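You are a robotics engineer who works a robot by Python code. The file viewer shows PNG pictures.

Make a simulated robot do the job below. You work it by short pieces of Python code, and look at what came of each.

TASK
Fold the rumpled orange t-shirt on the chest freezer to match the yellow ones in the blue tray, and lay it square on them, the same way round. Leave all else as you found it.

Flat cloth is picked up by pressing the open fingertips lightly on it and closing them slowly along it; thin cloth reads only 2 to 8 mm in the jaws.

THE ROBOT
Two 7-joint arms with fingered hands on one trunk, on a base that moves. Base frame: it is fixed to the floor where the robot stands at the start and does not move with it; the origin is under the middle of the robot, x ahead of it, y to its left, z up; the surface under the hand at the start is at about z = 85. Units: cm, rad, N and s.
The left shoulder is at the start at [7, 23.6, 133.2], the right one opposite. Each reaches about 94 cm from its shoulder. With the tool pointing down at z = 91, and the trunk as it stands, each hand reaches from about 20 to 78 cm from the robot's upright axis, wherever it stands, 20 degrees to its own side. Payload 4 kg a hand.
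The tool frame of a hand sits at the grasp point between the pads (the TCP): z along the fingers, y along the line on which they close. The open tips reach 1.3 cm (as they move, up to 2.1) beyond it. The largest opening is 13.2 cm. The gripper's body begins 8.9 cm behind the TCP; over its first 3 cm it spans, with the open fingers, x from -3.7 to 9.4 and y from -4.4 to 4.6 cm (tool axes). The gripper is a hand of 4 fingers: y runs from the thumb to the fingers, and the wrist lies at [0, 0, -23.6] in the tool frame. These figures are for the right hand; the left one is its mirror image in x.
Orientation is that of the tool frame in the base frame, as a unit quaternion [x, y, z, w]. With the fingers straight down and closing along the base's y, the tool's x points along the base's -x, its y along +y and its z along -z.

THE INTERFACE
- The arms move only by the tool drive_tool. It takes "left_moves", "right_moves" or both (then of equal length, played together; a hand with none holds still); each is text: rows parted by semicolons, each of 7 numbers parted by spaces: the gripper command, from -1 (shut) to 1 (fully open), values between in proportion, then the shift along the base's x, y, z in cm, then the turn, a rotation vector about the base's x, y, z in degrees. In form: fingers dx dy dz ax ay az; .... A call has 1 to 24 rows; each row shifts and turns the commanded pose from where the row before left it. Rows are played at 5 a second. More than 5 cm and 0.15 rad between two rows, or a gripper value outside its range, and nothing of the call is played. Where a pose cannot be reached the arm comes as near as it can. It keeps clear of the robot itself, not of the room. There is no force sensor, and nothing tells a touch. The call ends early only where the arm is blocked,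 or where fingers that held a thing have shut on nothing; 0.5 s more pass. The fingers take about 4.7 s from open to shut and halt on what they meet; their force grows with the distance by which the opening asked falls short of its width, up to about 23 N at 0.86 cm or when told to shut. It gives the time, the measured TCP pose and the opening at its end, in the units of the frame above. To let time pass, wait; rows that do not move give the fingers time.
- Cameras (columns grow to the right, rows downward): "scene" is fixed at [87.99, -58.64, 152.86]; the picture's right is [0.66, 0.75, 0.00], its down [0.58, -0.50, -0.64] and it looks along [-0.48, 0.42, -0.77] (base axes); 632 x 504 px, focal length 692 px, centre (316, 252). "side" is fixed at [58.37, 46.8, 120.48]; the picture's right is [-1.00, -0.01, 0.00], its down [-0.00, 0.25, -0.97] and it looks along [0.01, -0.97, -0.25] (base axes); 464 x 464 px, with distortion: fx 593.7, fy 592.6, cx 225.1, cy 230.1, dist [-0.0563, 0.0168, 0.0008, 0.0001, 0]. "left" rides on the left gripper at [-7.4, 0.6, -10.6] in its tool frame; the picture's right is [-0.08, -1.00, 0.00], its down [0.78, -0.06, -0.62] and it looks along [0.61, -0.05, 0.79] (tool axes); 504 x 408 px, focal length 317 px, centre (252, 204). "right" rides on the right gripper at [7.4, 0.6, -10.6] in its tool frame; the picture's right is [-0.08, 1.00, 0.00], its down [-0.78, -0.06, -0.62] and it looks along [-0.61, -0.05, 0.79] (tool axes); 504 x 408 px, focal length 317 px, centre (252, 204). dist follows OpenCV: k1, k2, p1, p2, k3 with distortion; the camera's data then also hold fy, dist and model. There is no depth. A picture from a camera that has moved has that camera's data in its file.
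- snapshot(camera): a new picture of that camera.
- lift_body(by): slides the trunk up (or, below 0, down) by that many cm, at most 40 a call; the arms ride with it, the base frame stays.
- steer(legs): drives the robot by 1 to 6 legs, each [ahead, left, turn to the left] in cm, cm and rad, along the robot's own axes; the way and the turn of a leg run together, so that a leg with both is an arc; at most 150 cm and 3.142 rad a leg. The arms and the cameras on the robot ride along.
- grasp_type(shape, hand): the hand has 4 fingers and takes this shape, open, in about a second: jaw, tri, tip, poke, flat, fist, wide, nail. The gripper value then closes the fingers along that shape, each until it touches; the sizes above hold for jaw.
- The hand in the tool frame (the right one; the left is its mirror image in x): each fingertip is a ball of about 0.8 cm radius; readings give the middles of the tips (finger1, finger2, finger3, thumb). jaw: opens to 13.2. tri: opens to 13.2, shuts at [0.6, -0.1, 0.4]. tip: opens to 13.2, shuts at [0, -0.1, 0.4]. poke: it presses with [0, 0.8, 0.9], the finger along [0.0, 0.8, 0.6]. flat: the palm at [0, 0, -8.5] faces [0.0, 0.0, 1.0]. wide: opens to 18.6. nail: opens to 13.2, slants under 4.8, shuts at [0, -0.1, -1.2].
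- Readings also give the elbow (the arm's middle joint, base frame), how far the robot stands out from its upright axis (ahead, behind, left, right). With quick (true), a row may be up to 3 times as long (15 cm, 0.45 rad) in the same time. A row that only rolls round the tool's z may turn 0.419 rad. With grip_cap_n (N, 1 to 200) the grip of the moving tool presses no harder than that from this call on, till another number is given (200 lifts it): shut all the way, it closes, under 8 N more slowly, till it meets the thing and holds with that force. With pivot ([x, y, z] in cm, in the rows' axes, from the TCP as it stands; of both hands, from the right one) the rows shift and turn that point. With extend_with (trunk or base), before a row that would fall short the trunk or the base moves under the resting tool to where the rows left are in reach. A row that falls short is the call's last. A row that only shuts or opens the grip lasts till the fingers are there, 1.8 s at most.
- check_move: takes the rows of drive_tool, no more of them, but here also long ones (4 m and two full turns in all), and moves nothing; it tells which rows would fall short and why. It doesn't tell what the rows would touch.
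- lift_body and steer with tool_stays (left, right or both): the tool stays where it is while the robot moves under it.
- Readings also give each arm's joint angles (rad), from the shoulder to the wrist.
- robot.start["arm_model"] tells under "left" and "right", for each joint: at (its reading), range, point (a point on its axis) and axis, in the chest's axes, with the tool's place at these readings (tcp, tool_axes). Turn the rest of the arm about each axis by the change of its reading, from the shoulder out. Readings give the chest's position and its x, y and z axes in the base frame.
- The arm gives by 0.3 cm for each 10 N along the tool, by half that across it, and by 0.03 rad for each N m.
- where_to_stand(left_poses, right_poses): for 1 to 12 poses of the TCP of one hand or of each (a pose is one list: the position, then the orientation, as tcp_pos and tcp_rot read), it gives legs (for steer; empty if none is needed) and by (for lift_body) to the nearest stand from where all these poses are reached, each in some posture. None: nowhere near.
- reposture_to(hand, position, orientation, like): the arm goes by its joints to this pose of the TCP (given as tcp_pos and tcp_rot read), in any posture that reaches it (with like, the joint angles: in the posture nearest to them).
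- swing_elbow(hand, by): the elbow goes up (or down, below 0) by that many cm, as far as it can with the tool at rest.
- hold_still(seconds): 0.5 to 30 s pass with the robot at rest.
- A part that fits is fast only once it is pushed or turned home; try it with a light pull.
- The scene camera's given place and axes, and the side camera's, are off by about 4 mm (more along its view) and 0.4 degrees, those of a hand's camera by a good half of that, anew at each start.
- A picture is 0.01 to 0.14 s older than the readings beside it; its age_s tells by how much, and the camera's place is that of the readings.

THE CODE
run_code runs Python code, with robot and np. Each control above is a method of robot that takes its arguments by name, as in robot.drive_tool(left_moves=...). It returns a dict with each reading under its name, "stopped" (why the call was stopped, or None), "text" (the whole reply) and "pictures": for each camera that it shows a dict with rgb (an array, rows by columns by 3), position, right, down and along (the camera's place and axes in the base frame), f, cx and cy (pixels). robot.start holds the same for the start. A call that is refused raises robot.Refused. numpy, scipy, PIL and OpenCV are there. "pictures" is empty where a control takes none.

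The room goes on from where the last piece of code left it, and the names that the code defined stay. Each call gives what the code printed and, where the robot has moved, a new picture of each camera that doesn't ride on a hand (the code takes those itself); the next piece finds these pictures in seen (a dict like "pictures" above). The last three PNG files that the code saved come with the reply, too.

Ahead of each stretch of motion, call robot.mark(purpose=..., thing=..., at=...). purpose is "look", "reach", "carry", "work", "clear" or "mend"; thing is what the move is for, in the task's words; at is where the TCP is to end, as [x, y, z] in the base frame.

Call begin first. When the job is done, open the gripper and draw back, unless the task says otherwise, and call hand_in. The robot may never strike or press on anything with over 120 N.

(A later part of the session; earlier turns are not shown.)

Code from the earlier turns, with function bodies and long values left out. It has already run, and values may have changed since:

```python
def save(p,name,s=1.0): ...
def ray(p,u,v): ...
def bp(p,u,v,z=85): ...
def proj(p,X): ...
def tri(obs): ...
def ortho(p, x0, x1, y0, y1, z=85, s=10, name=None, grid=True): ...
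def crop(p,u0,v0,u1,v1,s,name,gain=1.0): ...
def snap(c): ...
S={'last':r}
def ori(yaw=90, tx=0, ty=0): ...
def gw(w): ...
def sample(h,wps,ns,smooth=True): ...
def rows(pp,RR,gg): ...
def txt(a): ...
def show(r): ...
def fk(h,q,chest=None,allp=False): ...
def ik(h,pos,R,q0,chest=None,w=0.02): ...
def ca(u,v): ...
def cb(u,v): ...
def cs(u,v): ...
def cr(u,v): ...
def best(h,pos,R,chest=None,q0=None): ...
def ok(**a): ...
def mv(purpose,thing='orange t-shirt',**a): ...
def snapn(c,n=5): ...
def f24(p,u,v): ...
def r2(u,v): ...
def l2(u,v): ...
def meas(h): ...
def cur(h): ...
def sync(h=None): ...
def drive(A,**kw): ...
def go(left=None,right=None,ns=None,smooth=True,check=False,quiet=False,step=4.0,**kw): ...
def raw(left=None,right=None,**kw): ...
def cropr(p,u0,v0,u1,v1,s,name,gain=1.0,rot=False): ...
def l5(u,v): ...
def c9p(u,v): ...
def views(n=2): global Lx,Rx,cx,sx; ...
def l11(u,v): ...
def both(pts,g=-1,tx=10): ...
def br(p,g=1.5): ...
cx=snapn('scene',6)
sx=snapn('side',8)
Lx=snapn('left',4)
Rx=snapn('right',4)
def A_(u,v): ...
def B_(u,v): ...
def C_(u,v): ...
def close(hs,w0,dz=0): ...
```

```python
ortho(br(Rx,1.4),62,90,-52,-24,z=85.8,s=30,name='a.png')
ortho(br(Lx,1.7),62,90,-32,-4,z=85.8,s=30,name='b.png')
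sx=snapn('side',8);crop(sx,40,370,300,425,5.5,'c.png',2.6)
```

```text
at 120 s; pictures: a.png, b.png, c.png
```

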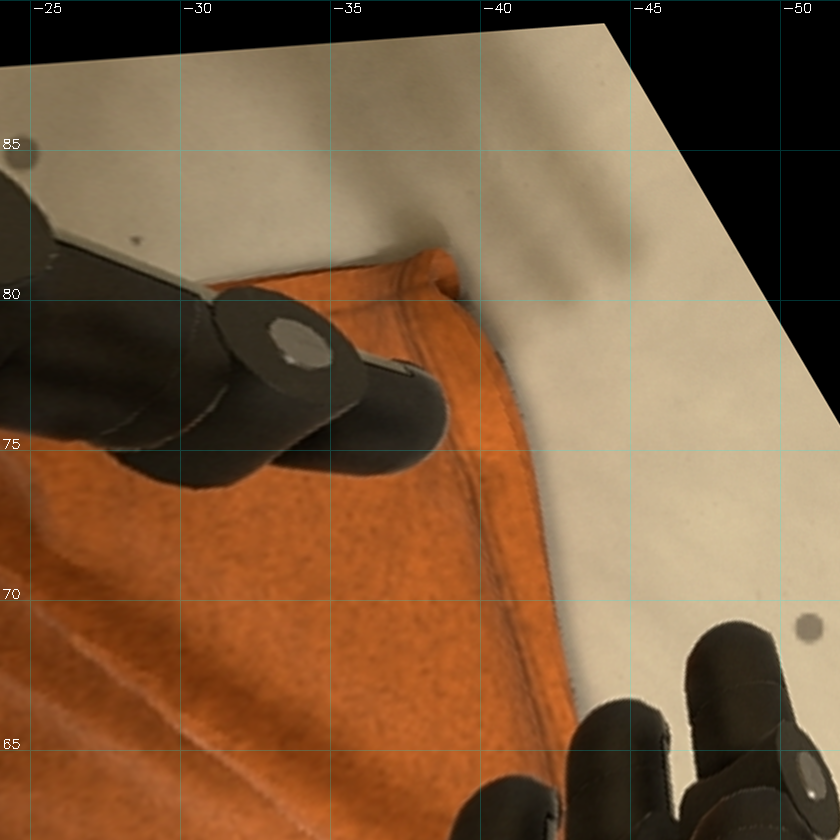

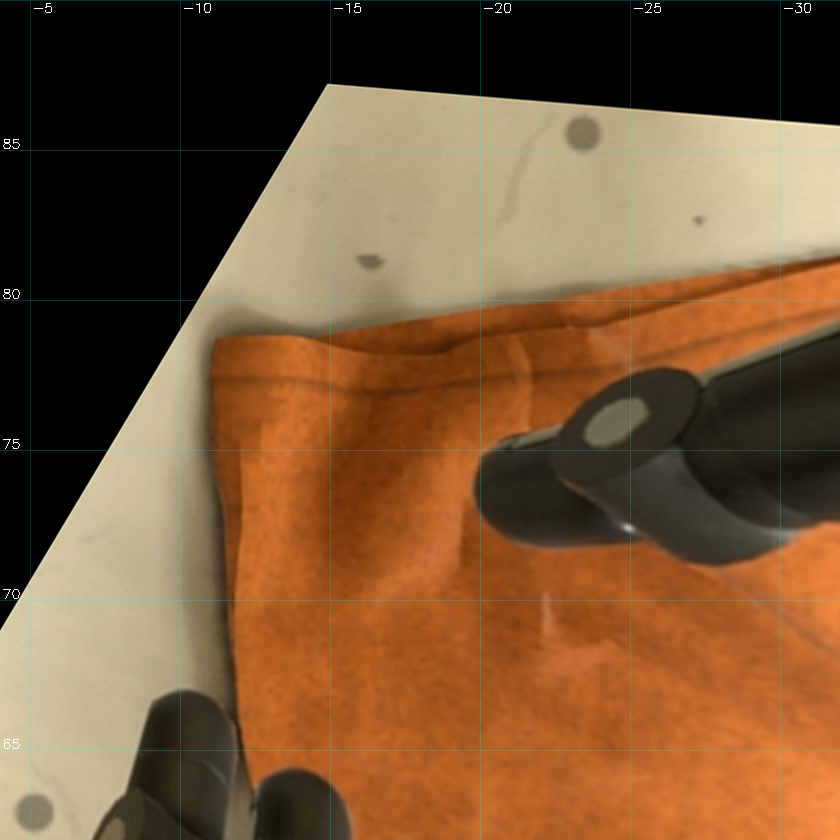

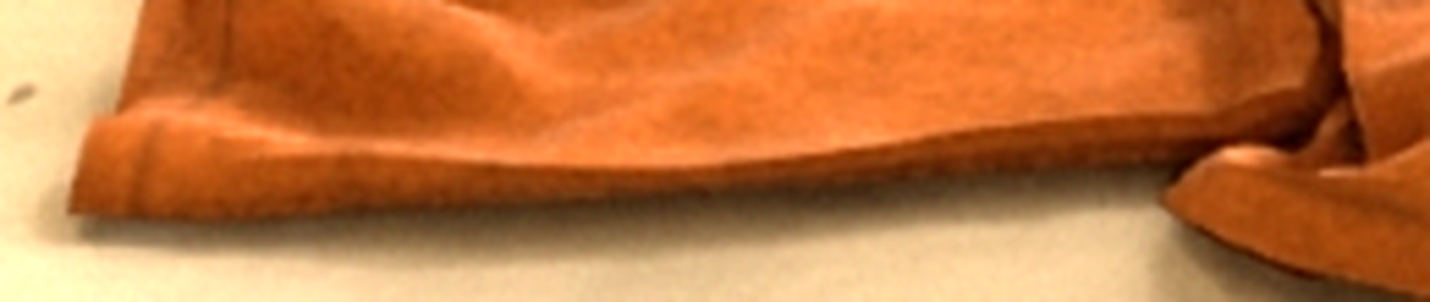

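```python
mv('reach',left=[([76.3,-12,97],ori(3),gw(4.2))],right=[([78.5,-39.4,97],ori(182),gw(4.2))],ns=[7])
r=robot.lift_body(by=-7);S['last']=r;sync();show(r)
views(2)
ortho(br(Rx,1.4),68,88,-48,-30,z=85.6,s=36,name='a.png')
ortho(br(Lx,1.7),68,88,-22,-4,z=85.8,s=36,name='b.png')
```

```text
left [76.1, -11.93, 97.03] [-0.027, 1.0, -0.002, -0.002] w 4.28 j [1.644, 0.316, -2.199, 1.026, -1.066, 0.363, -2.302] el [50.81, -2.0, 139.91]
right [78.39, -39.49, 97.04] [1.0, 0.018, -0.001, -0.003] w 4.24 j [1.571, -0.164, -2.398, 0.599, -1.016, 0.656, -2.224] el [50.78, -49.7, 136.89]
stopped None t 122.8 chest [10.56, -33.76, 139.2]
left [76.07, -11.98, 90.08] [-0.028, 1.0, -0.002, -0.002] w 4.28 j [1.635, 0.316, -2.187, 1.018, -1.075, 0.354, -2.311] el [50.81, -2.0, 132.8]
right [78.37, -39.42, 90.06] [1.0, 0.018, -0.002, -0.003] w 4.24 j [1.557, -0.173, -2.388, 0.564, -1.035, 0.654, -2.25] el [50.71, -49.39, 129.59]
stopped None t 124.2 chest [10.5, -33.75, 132.36]
at 124 s; pictures: scene, side, l.png, a.png, b.png
```

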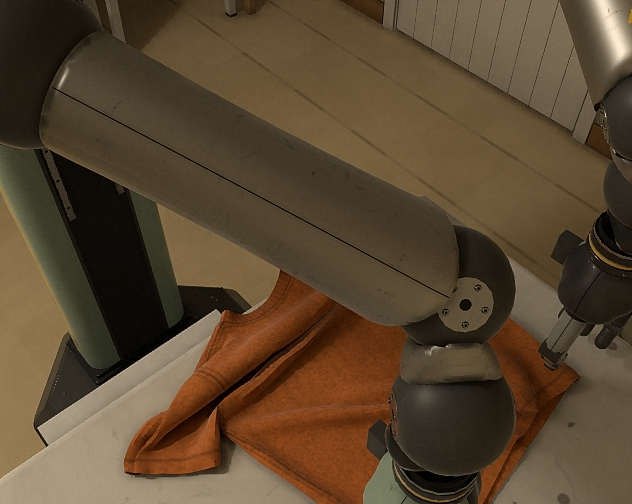

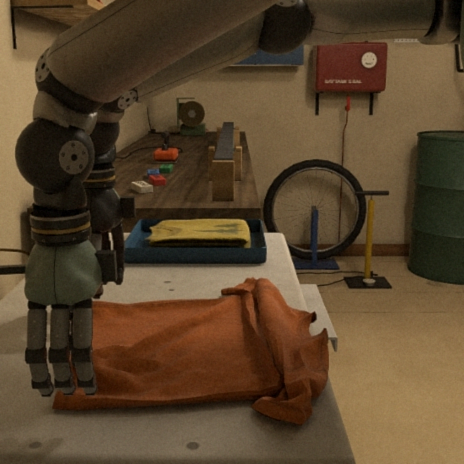

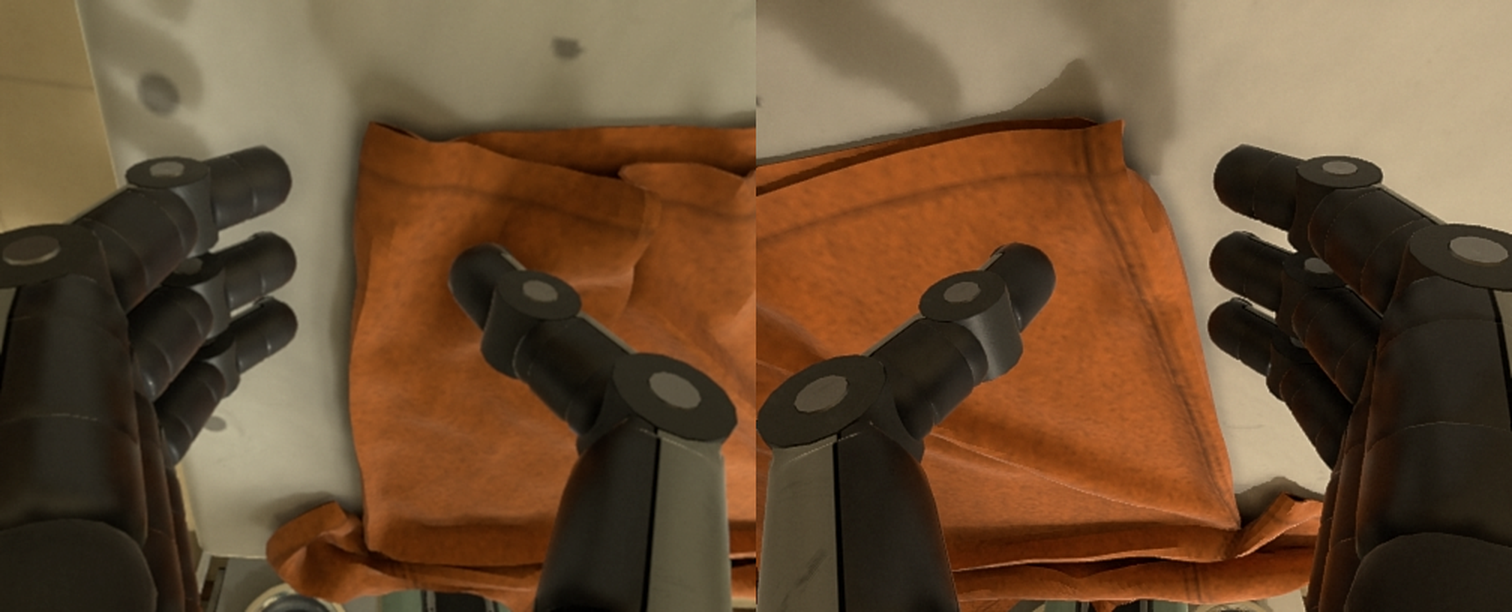

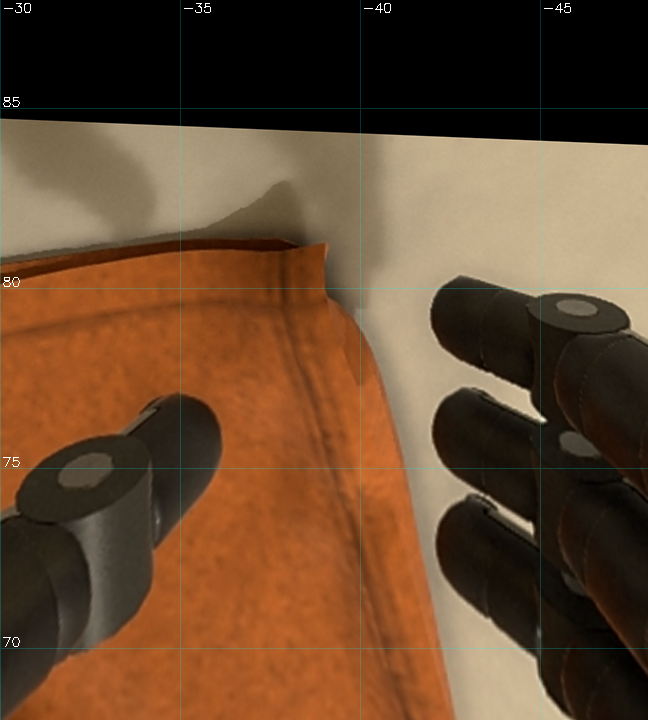

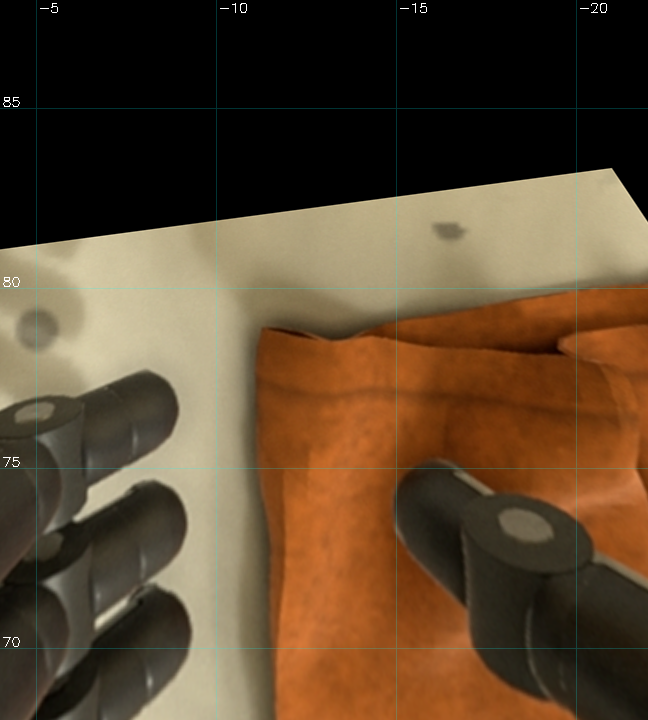

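```python
a=dict(left=[([76.4,-11.9,86.3],ori(2,0,-3),gw(4.2))],right=[([78.9,-39.3,86.15],ori(184,0,-5),gw(4.2))],ns=[4])
if ok(**a):
    mv('reach',**a)
    print(S['last']['left_fingertips'],S['last']['right_fingertips'])
    views(1)
```

```text
left [76.42, -11.92, 86.74] [-0.014, 1.0, -0.001, 0.027] w 4.26 j [1.583, 0.328, -2.192, 1.033, -0.988, 0.269, -2.311] el [50.7, -1.6, 130.79]
right [78.79, -39.34, 86.35] [0.998, 0.035, 0.045, 0.005] w 4.28 j [1.492, -0.12, -2.255, 0.623, -1.011, 0.4, -2.293] el [50.8, -50.88, 127.6]
stopped None t 125.6 chest [10.33, -33.77, 132.21]
[[-2.29, 2.88, 0.5], [-0.07, 2.96, 0.49], [2.32, 2.96, 0.42], [-0.11, -2.94, 0.33]] [[2.25, 2.81, 0.57], [-0.08, 2.92, 0.46], [-2.3, 2.87, 0.44], [0.04, -2.95, 0.32]]
at 126 s; pictures: scene, side, l.png
```

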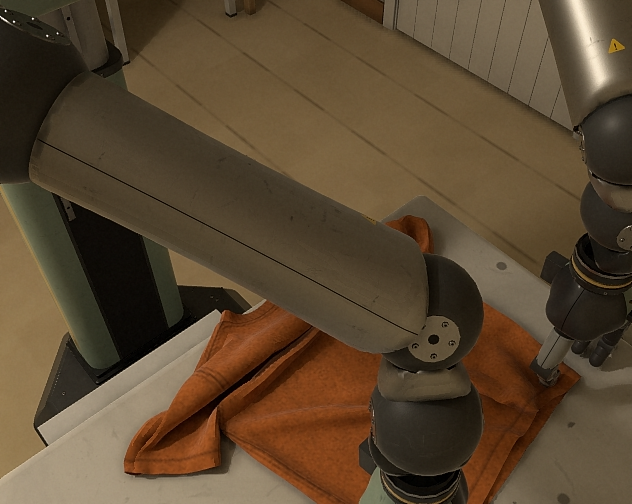

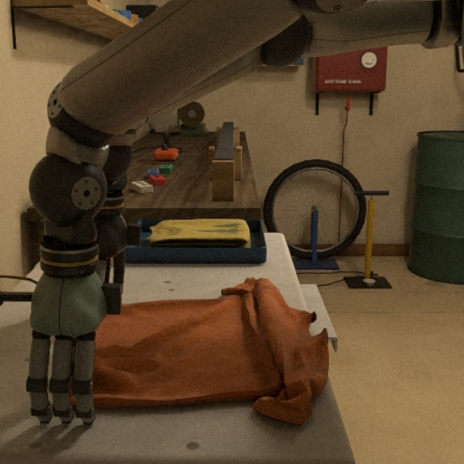

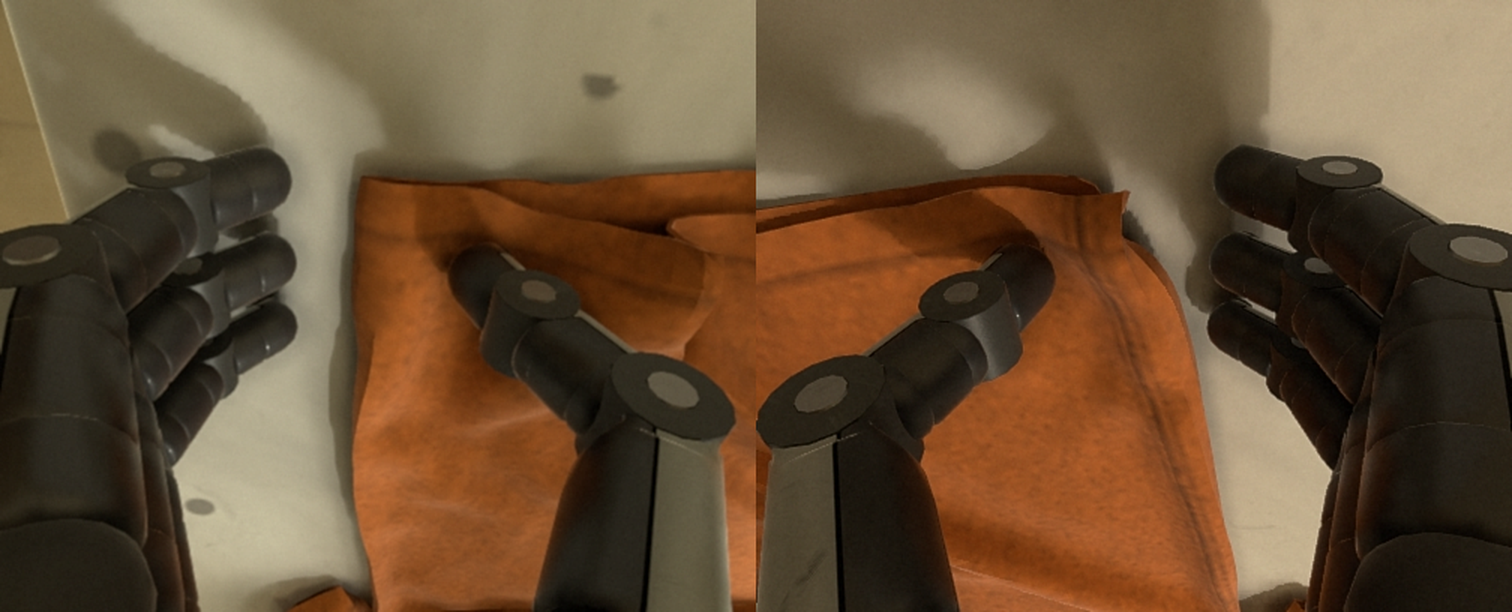

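```python
close(['left','right'],4.2)
mv('work',left=[([77,-12.8,90],ori(2,0,-8),-1),([80,-14.5,97],ori(0,0,-18),-1)],right=[([79,-39.6,90],ori(183,0,-10),-1),([81,-41.2,97],ori(180,0,-20),-1)],ns=[3,4])
views(2);crop(sx,0,230,340,430,4,'b.png',1.8)
```

```text
left [76.46, -11.99, 86.55] [-0.014, 0.999, -0.001, 0.029] w 0.48 j [1.581, 0.33, -2.19, 1.037, -0.983, 0.262, -2.309] el [50.7, -1.6, 130.79]
right [78.89, -39.25, 86.22] [0.998, 0.035, 0.046, 0.004] w 0.12 j [1.487, -0.131, -2.264, 0.606, -1.009, 0.41, -2.295] el [50.68, -50.6, 127.4]
stopped None t 128.8 chest [10.38, -33.8, 132.2]
left [[-2.31, -0.12, 0.12], [-0.06, 1.27, 0.49], [2.32, 0.02, -0.01], [0.0, -0.41, 0.01]]
right [[2.31, -0.2, 0.03], [-0.03, 1.42, 0.59], [-2.31, -0.07, 0.11], [-0.05, -0.11, -0.12]]
left [79.99, -14.48, 97.0] [0.002, 0.988, 0.001, 0.156] w 0.0 j [1.772, 0.443, -2.112, 1.353, -0.972, 0.014, -2.199] el [49.09, 2.1, 137.1]
right [81.08, -41.22, 96.97] [0.984, 0.0, 0.176, 0.003] w 0.0 j [1.73, 0.162, -2.08, 1.199, -1.004, -0.002, -2.056] el [51.42, -60.41, 136.2]
stopped None t 131.5 chest [10.51, -33.79, 132.19]
at 132 s; pictures: scene, side, l.png, b.png
```

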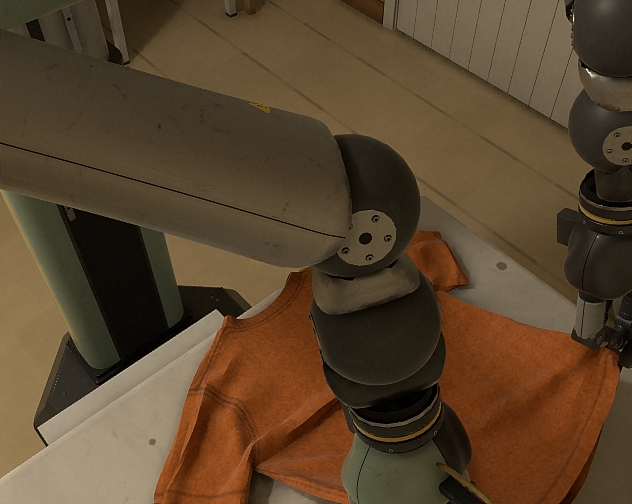

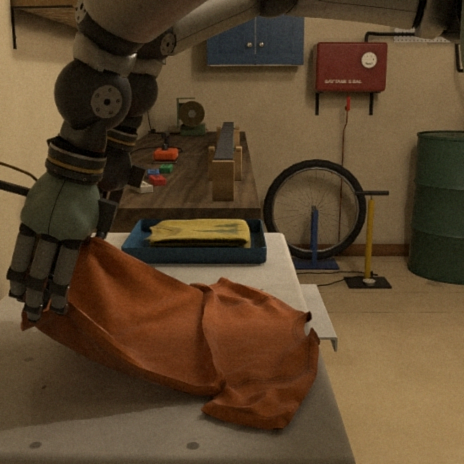

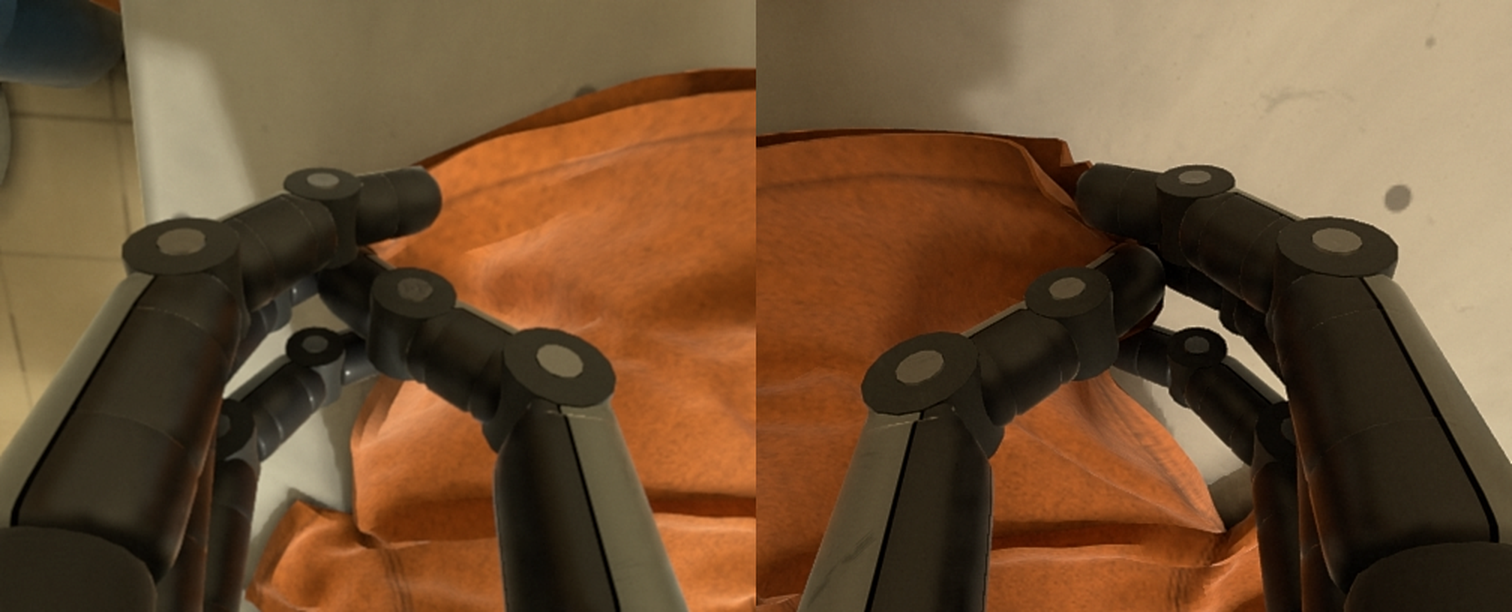

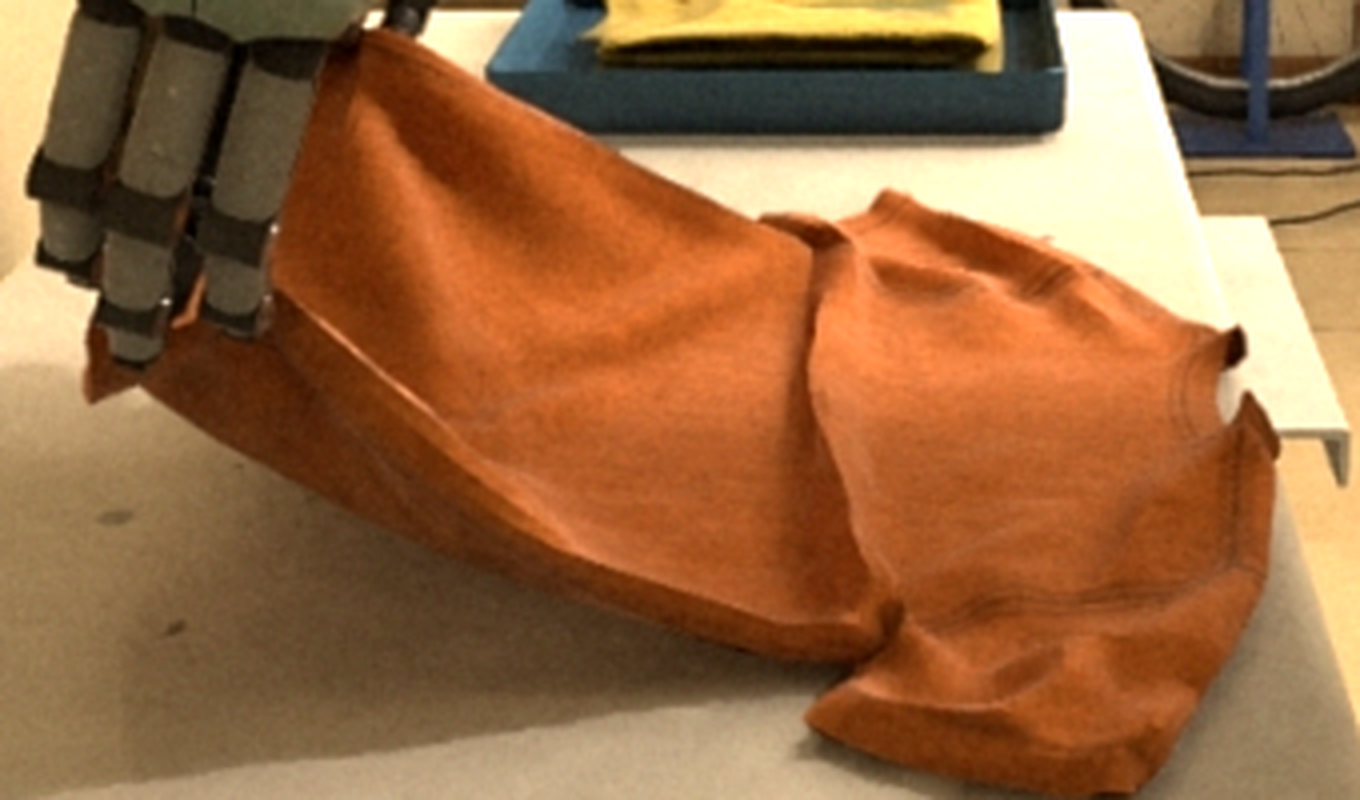

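```python
mv('work',left=[([84.5,-16.6,94],ori(0,0,-24),-1),([87.3,-17.0,88.2],ori(0,0,-27),-1)],right=[([84.7,-44.2,94],ori(180,0,-24),-1),([87.3,-44.8,88.2],ori(180,0,-27),-1)],ns=[5,5])
views(2);crop(sx,0,270,340,440,4,'b.png',1.8);ortho(br(cx),42,92,-60,0,z=86,s=18,name='a.png')
```

```text
left [87.35, -17.01, 88.09] [0.001, 0.972, 0.0, 0.235] w 0.0 j [1.539, 0.26, -2.164, 0.988, -0.714, -0.068, -2.29] el [51.08, -4.01, 129.42]
right [87.31, -44.84, 88.15] [0.972, 0.0, 0.237, 0.003] w 0.0 j [1.511, 0.129, -2.128, 0.901, -0.771, -0.087, -2.25] el [51.49, -59.29, 128.49]
stopped None t 134.9 chest [10.53, -33.82, 132.18]
at 135 s; pictures: scene, side, l.png, b.png, a.png
```

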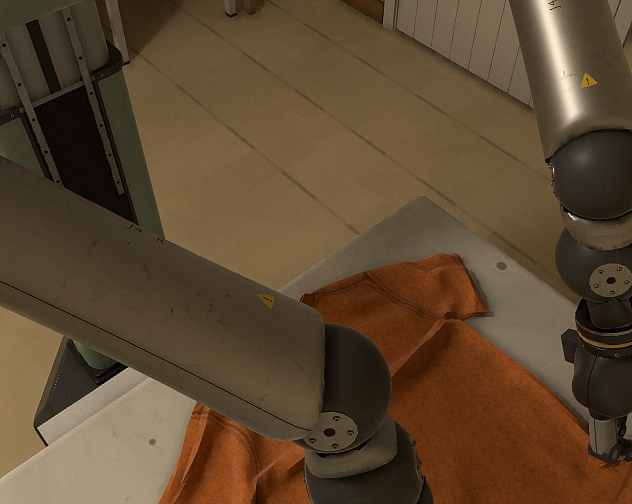

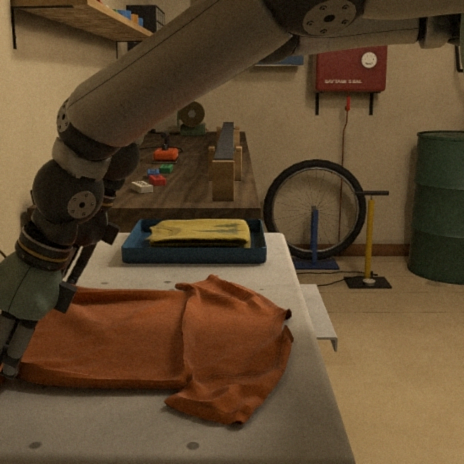

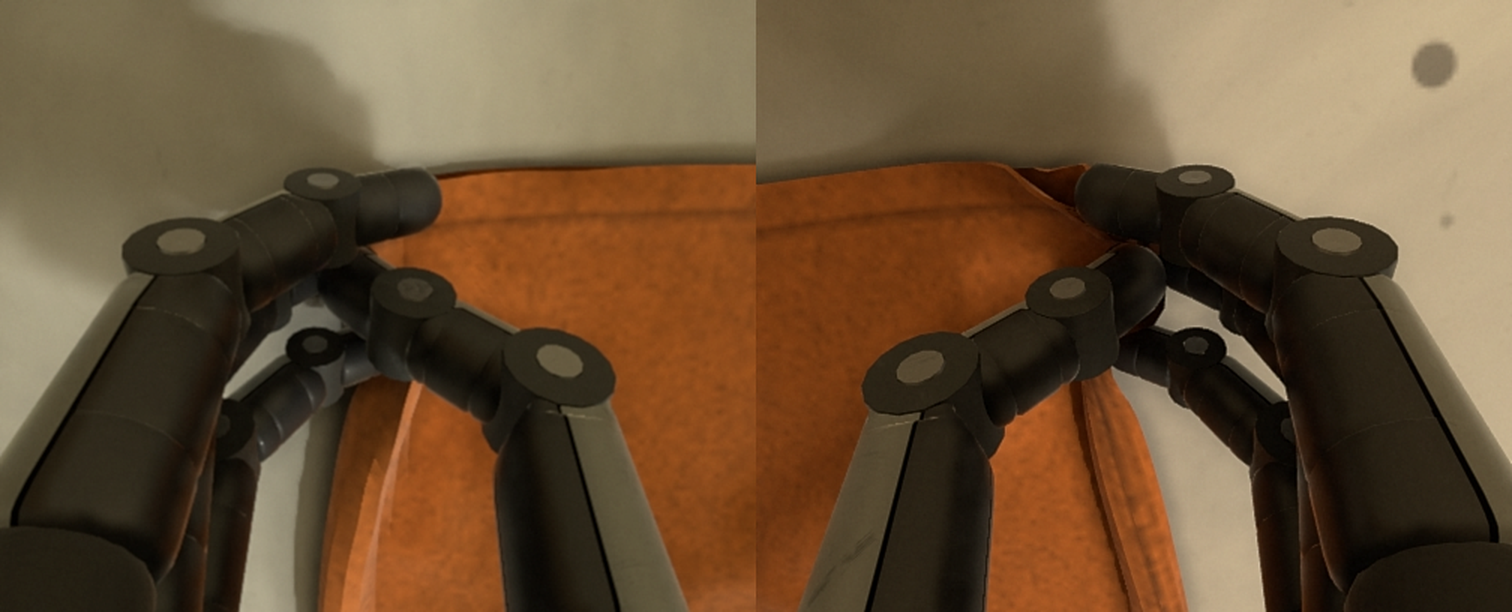

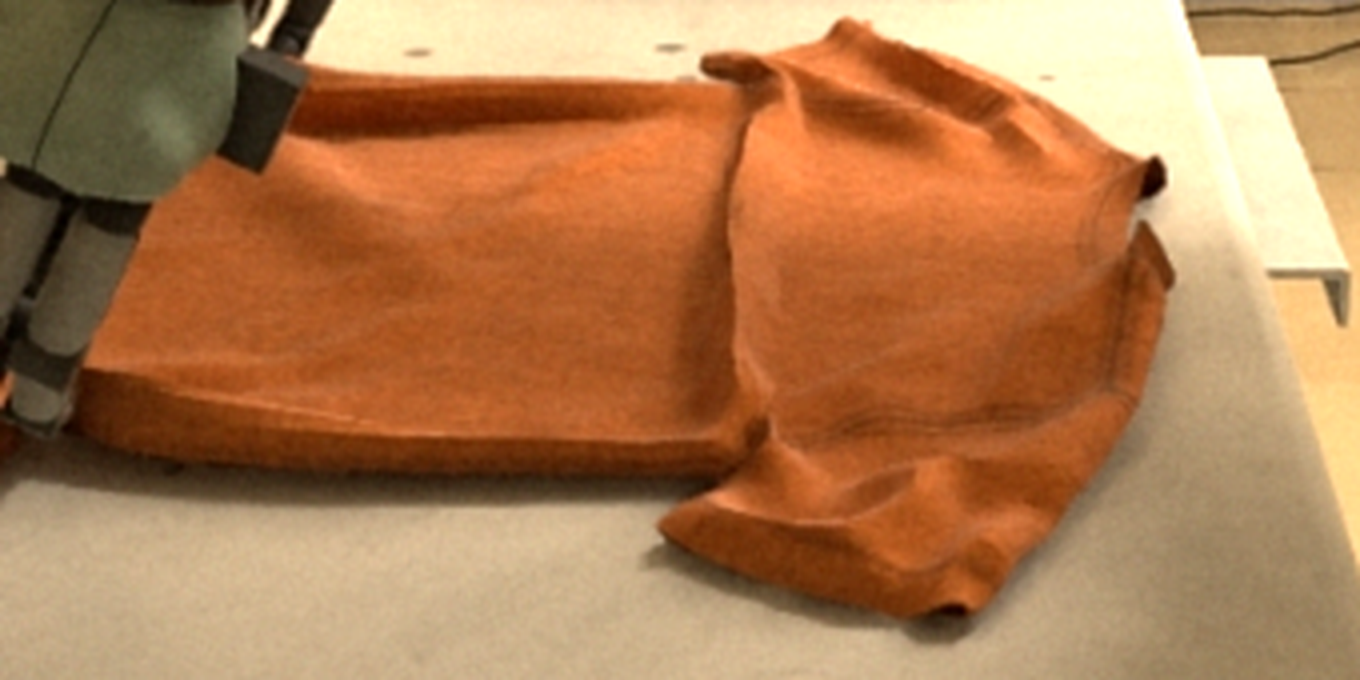

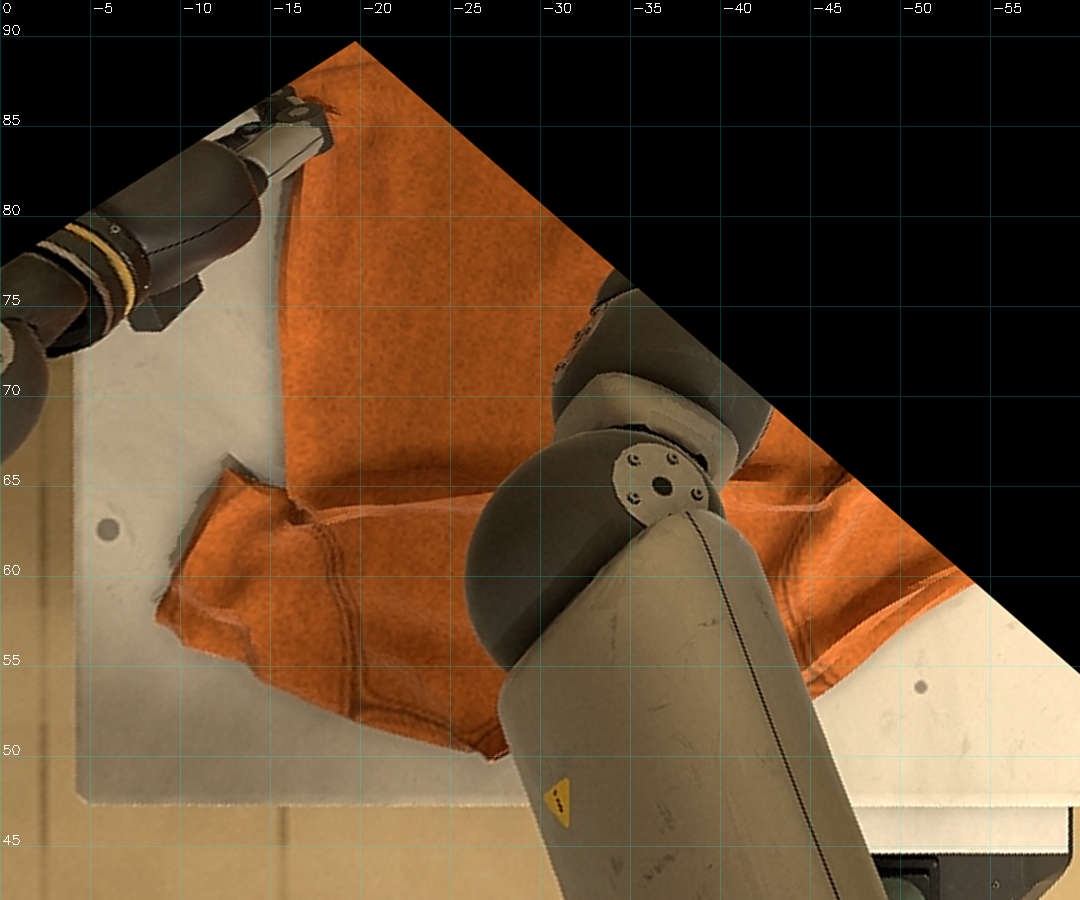

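```python
robot.mark(purpose="clear",thing="orange t-shirt",at=[87,-45,93])
r=raw(left=[[gw(3.2),0,0.4,-0.3,0,0,0],[gw(3.2),0,0,0,0,0,0]],right=[[gw(3.2),0,-0.4,-0.3,0,0,0],[gw(3.2),0,0,0,0,0,0]])
mv('reach',left=[([86,-15.5,93],ori(0,0,-25),gw(4.2)),([78,-11,102],ori(0,0,-10),gw(4.2)),([72,-9,104],ori(0,0,0),gw(4.2))],right=[([86,-46.3,93],ori(180,0,-25),gw(4.2)),([78,-52,102],ori(180,0,-10),gw(4.2)),([72,-54,104],ori(180,0,0),gw(4.2))],ns=[3,4,3])
views(3);crop(sx,0,270,340,440,4,'b.png',1.8);ortho(br(cx),42,92,-60,0,z=85.7,s=18,name='a.png')
```

```text
left [87.41, -16.63, 87.79] [0.002, 0.972, 0.0, 0.235] w 2.92 j [1.534, 0.265, -2.168, 0.983, -0.707, -0.065, -2.295] el [51.11, -3.8, 129.21]
right [87.38, -45.24, 87.83] [0.972, 0.0, 0.237, 0.003] w 3.13 j [1.506, 0.134, -2.131, 0.895, -0.763, -0.086, -2.257] el [51.41, -59.51, 128.3]
stopped None t 135.8 chest [10.53, -33.83, 132.18]
left [72.04, -8.99, 103.9] [0.003, 1.0, 0.0, 0.001] w 4.09 j [1.941, 0.525, -2.138, 1.389, -1.253, 0.375, -2.311] el [46.81, 4.69, 142.01]
right [72.01, -54.05, 103.96] [1.0, 0.002, 0.0, 0.002] w 4.15 j [1.916, 0.435, -2.091, 1.374, -1.269, 0.372, -2.234] el [48.09, -69.7, 141.79]
stopped None t 138.8 chest [10.46, -33.83, 132.17]
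at 139 s; pictures: scene, side, l.png, b.png, a.png
```

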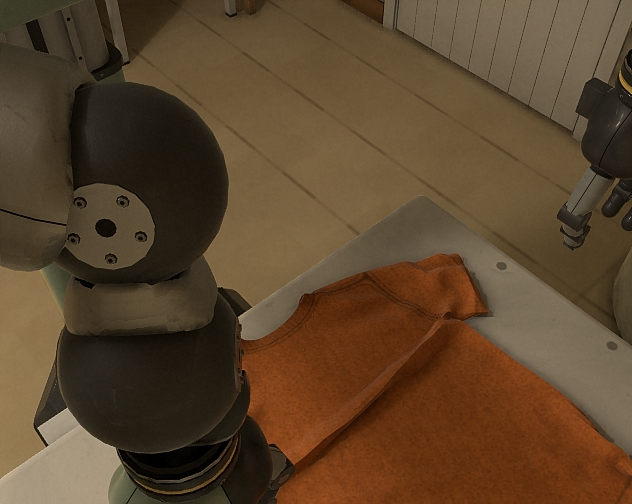

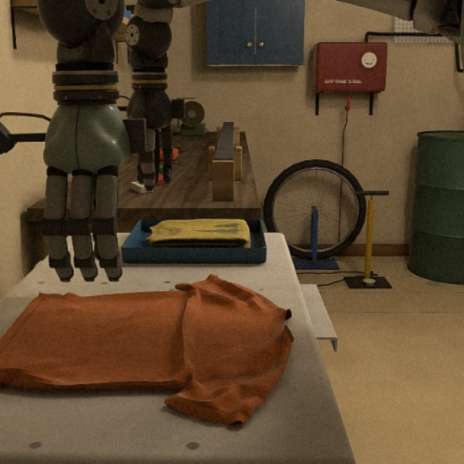

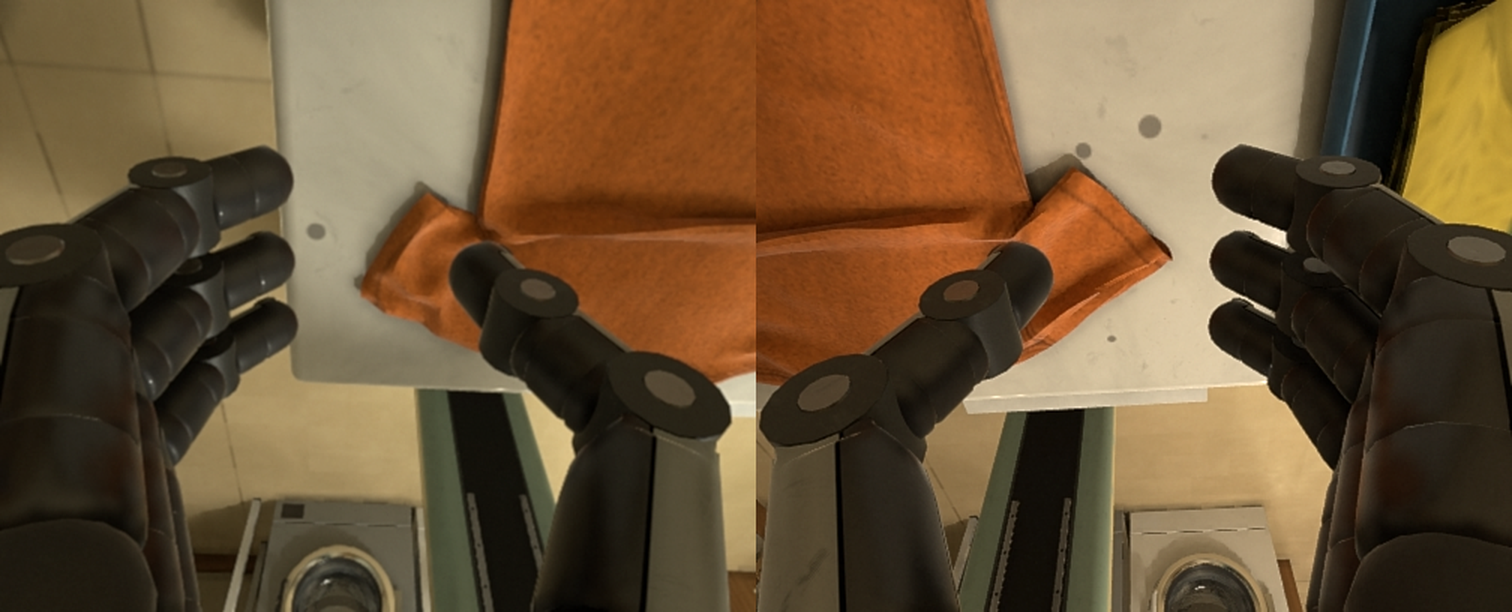

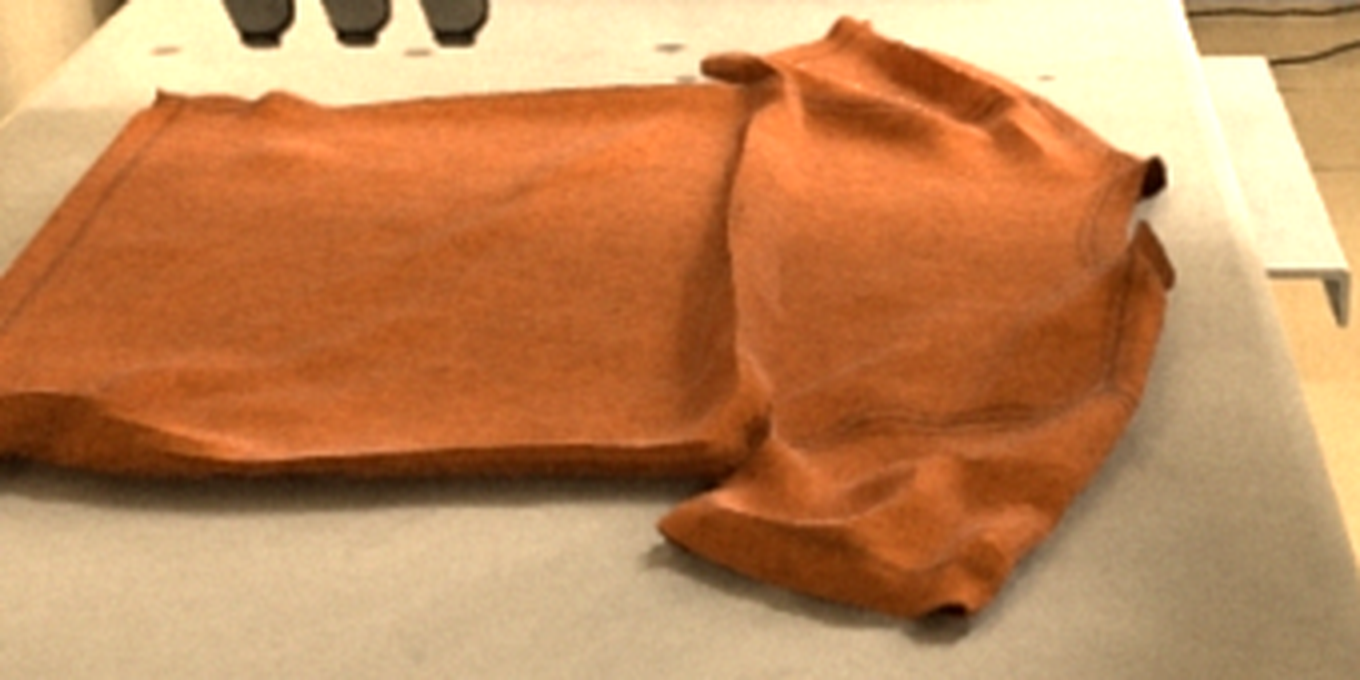

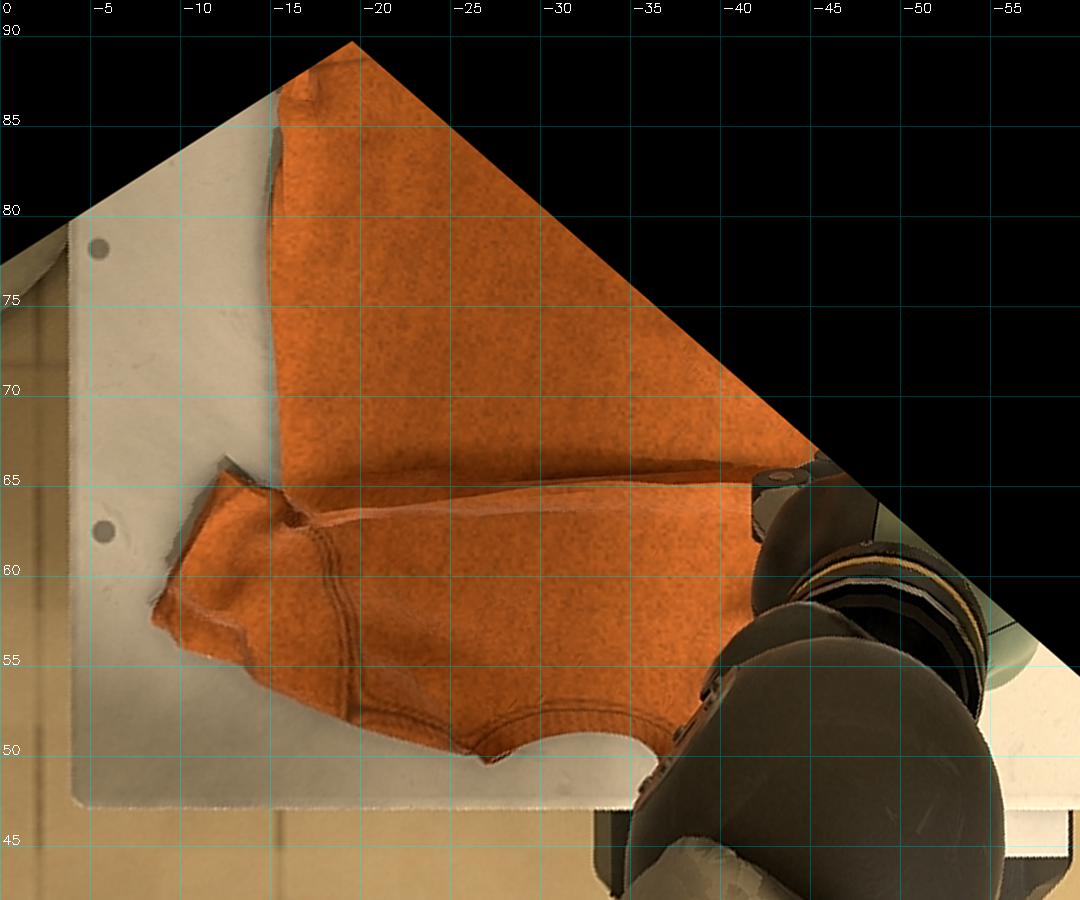

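```python
ortho(br(Rx,1.4),48,82,-62,-30,z=85.5,s=28,name='a.png')
ortho(br(Lx,1.7),48,82,-32,0,z=85.5,s=28,name='b.png')
print(bp(sx,158/4,270+92/4,86),bp(sx,400/4,270+103/4,86),bp(sx,690/4,270+85/4,86),bp(sx,1160/4,270+165/4,86),bp(sx,1170/4,270+280/4,86))
FL=dict(L=Lx,R=Rx,s=sx,c=cx)
```

```text
[ 90.72 -46.07  86.  ] [ 80.25 -44.98  86.  ] [ 68.49 -47.35  86.  ] [ 49.53 -38.66  86.  ] [ 50.15 -28.21  86.  ]
at 139 s; pictures: a.png, b.png
```

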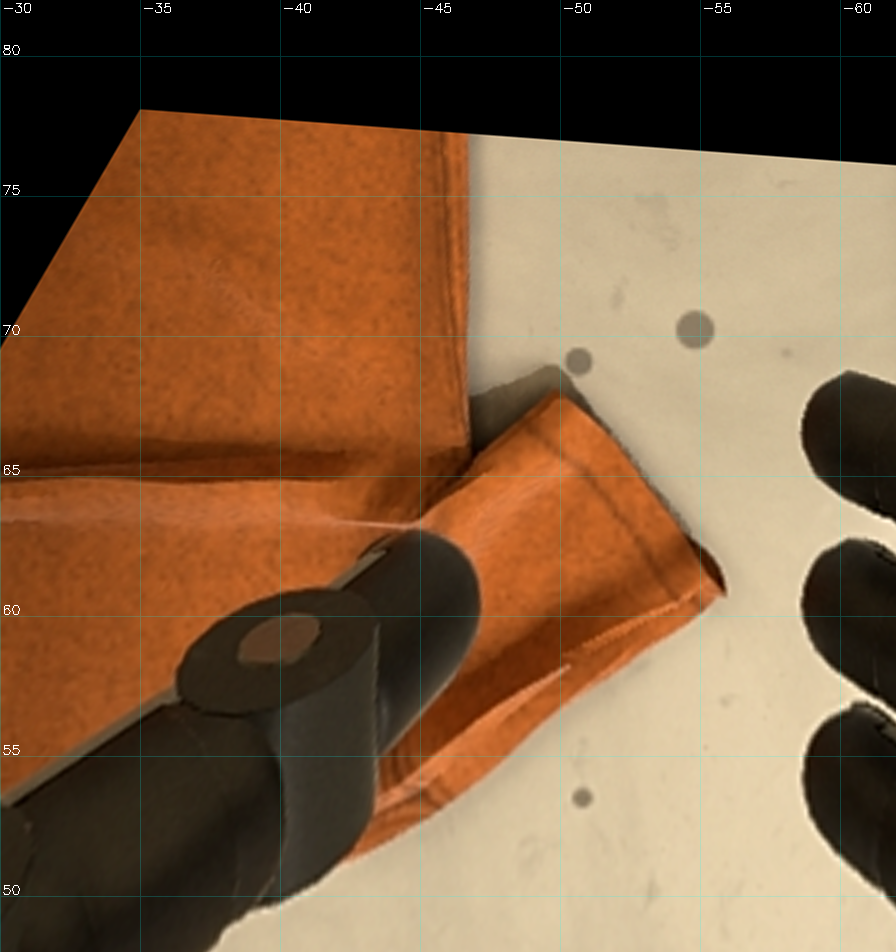

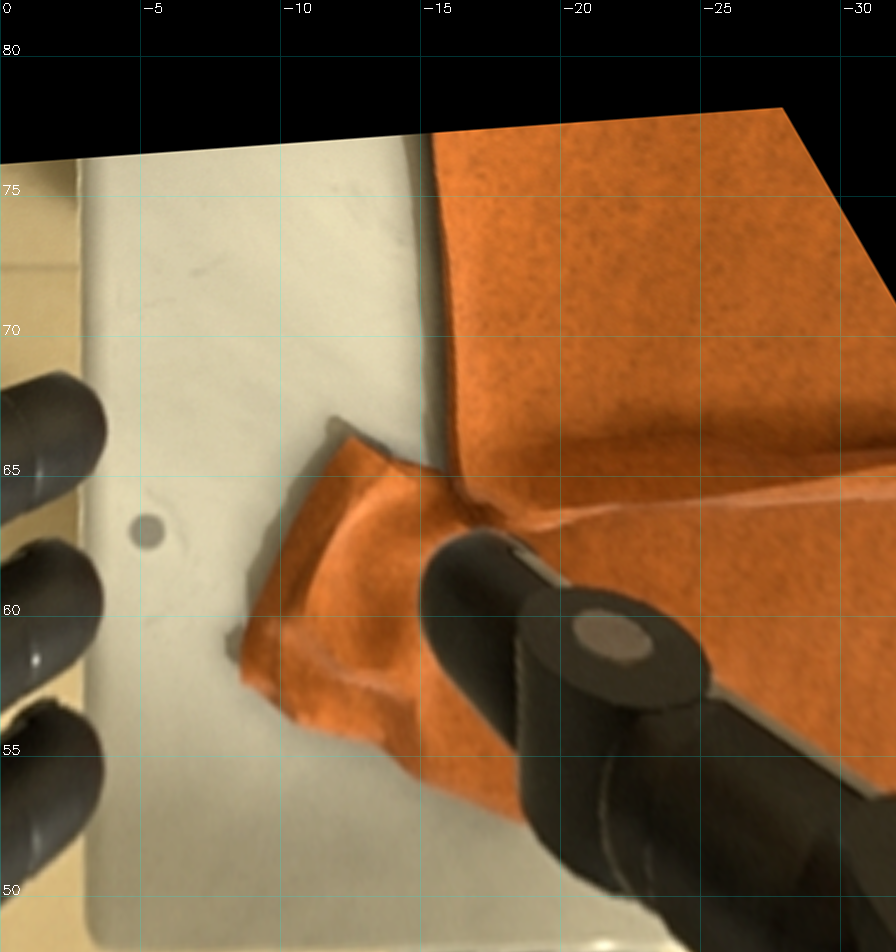

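```python
mv('reach',left=[([63,-10.5,93],ori(-20),gw(4.2)),([61.6,-11.0,88.5],ori(-24),gw(4.2)),([61.6,-11.0,86.3],ori(-24),gw(4.2))],right=[([65,-52.6,93],ori(213),gw(4.2)),([63.7,-52.1,88.5],ori(220),gw(4.2)),([63.7,-52.1,86.15],ori(220),gw(4.2))],ns=[5,2,3])
views(1)
```

```text
left [61.61, -11.04, 86.63] [0.21, 0.978, -0.003, 0.001] w 4.15 j [1.682, 0.618, -2.217, 1.7, -0.977, 0.021, -2.505] el [46.71, 7.71, 133.71]
right [63.6, -52.07, 86.43] [0.94, 0.342, 0.003, -0.001] w 4.2 j [1.679, 0.468, -2.225, 1.607, -0.955, 0.07, -2.71] el [48.87, -70.88, 133.79]
stopped None t 141.3 chest [10.16, -33.84, 132.21]
at 141 s; pictures: scene, side, l.png
```

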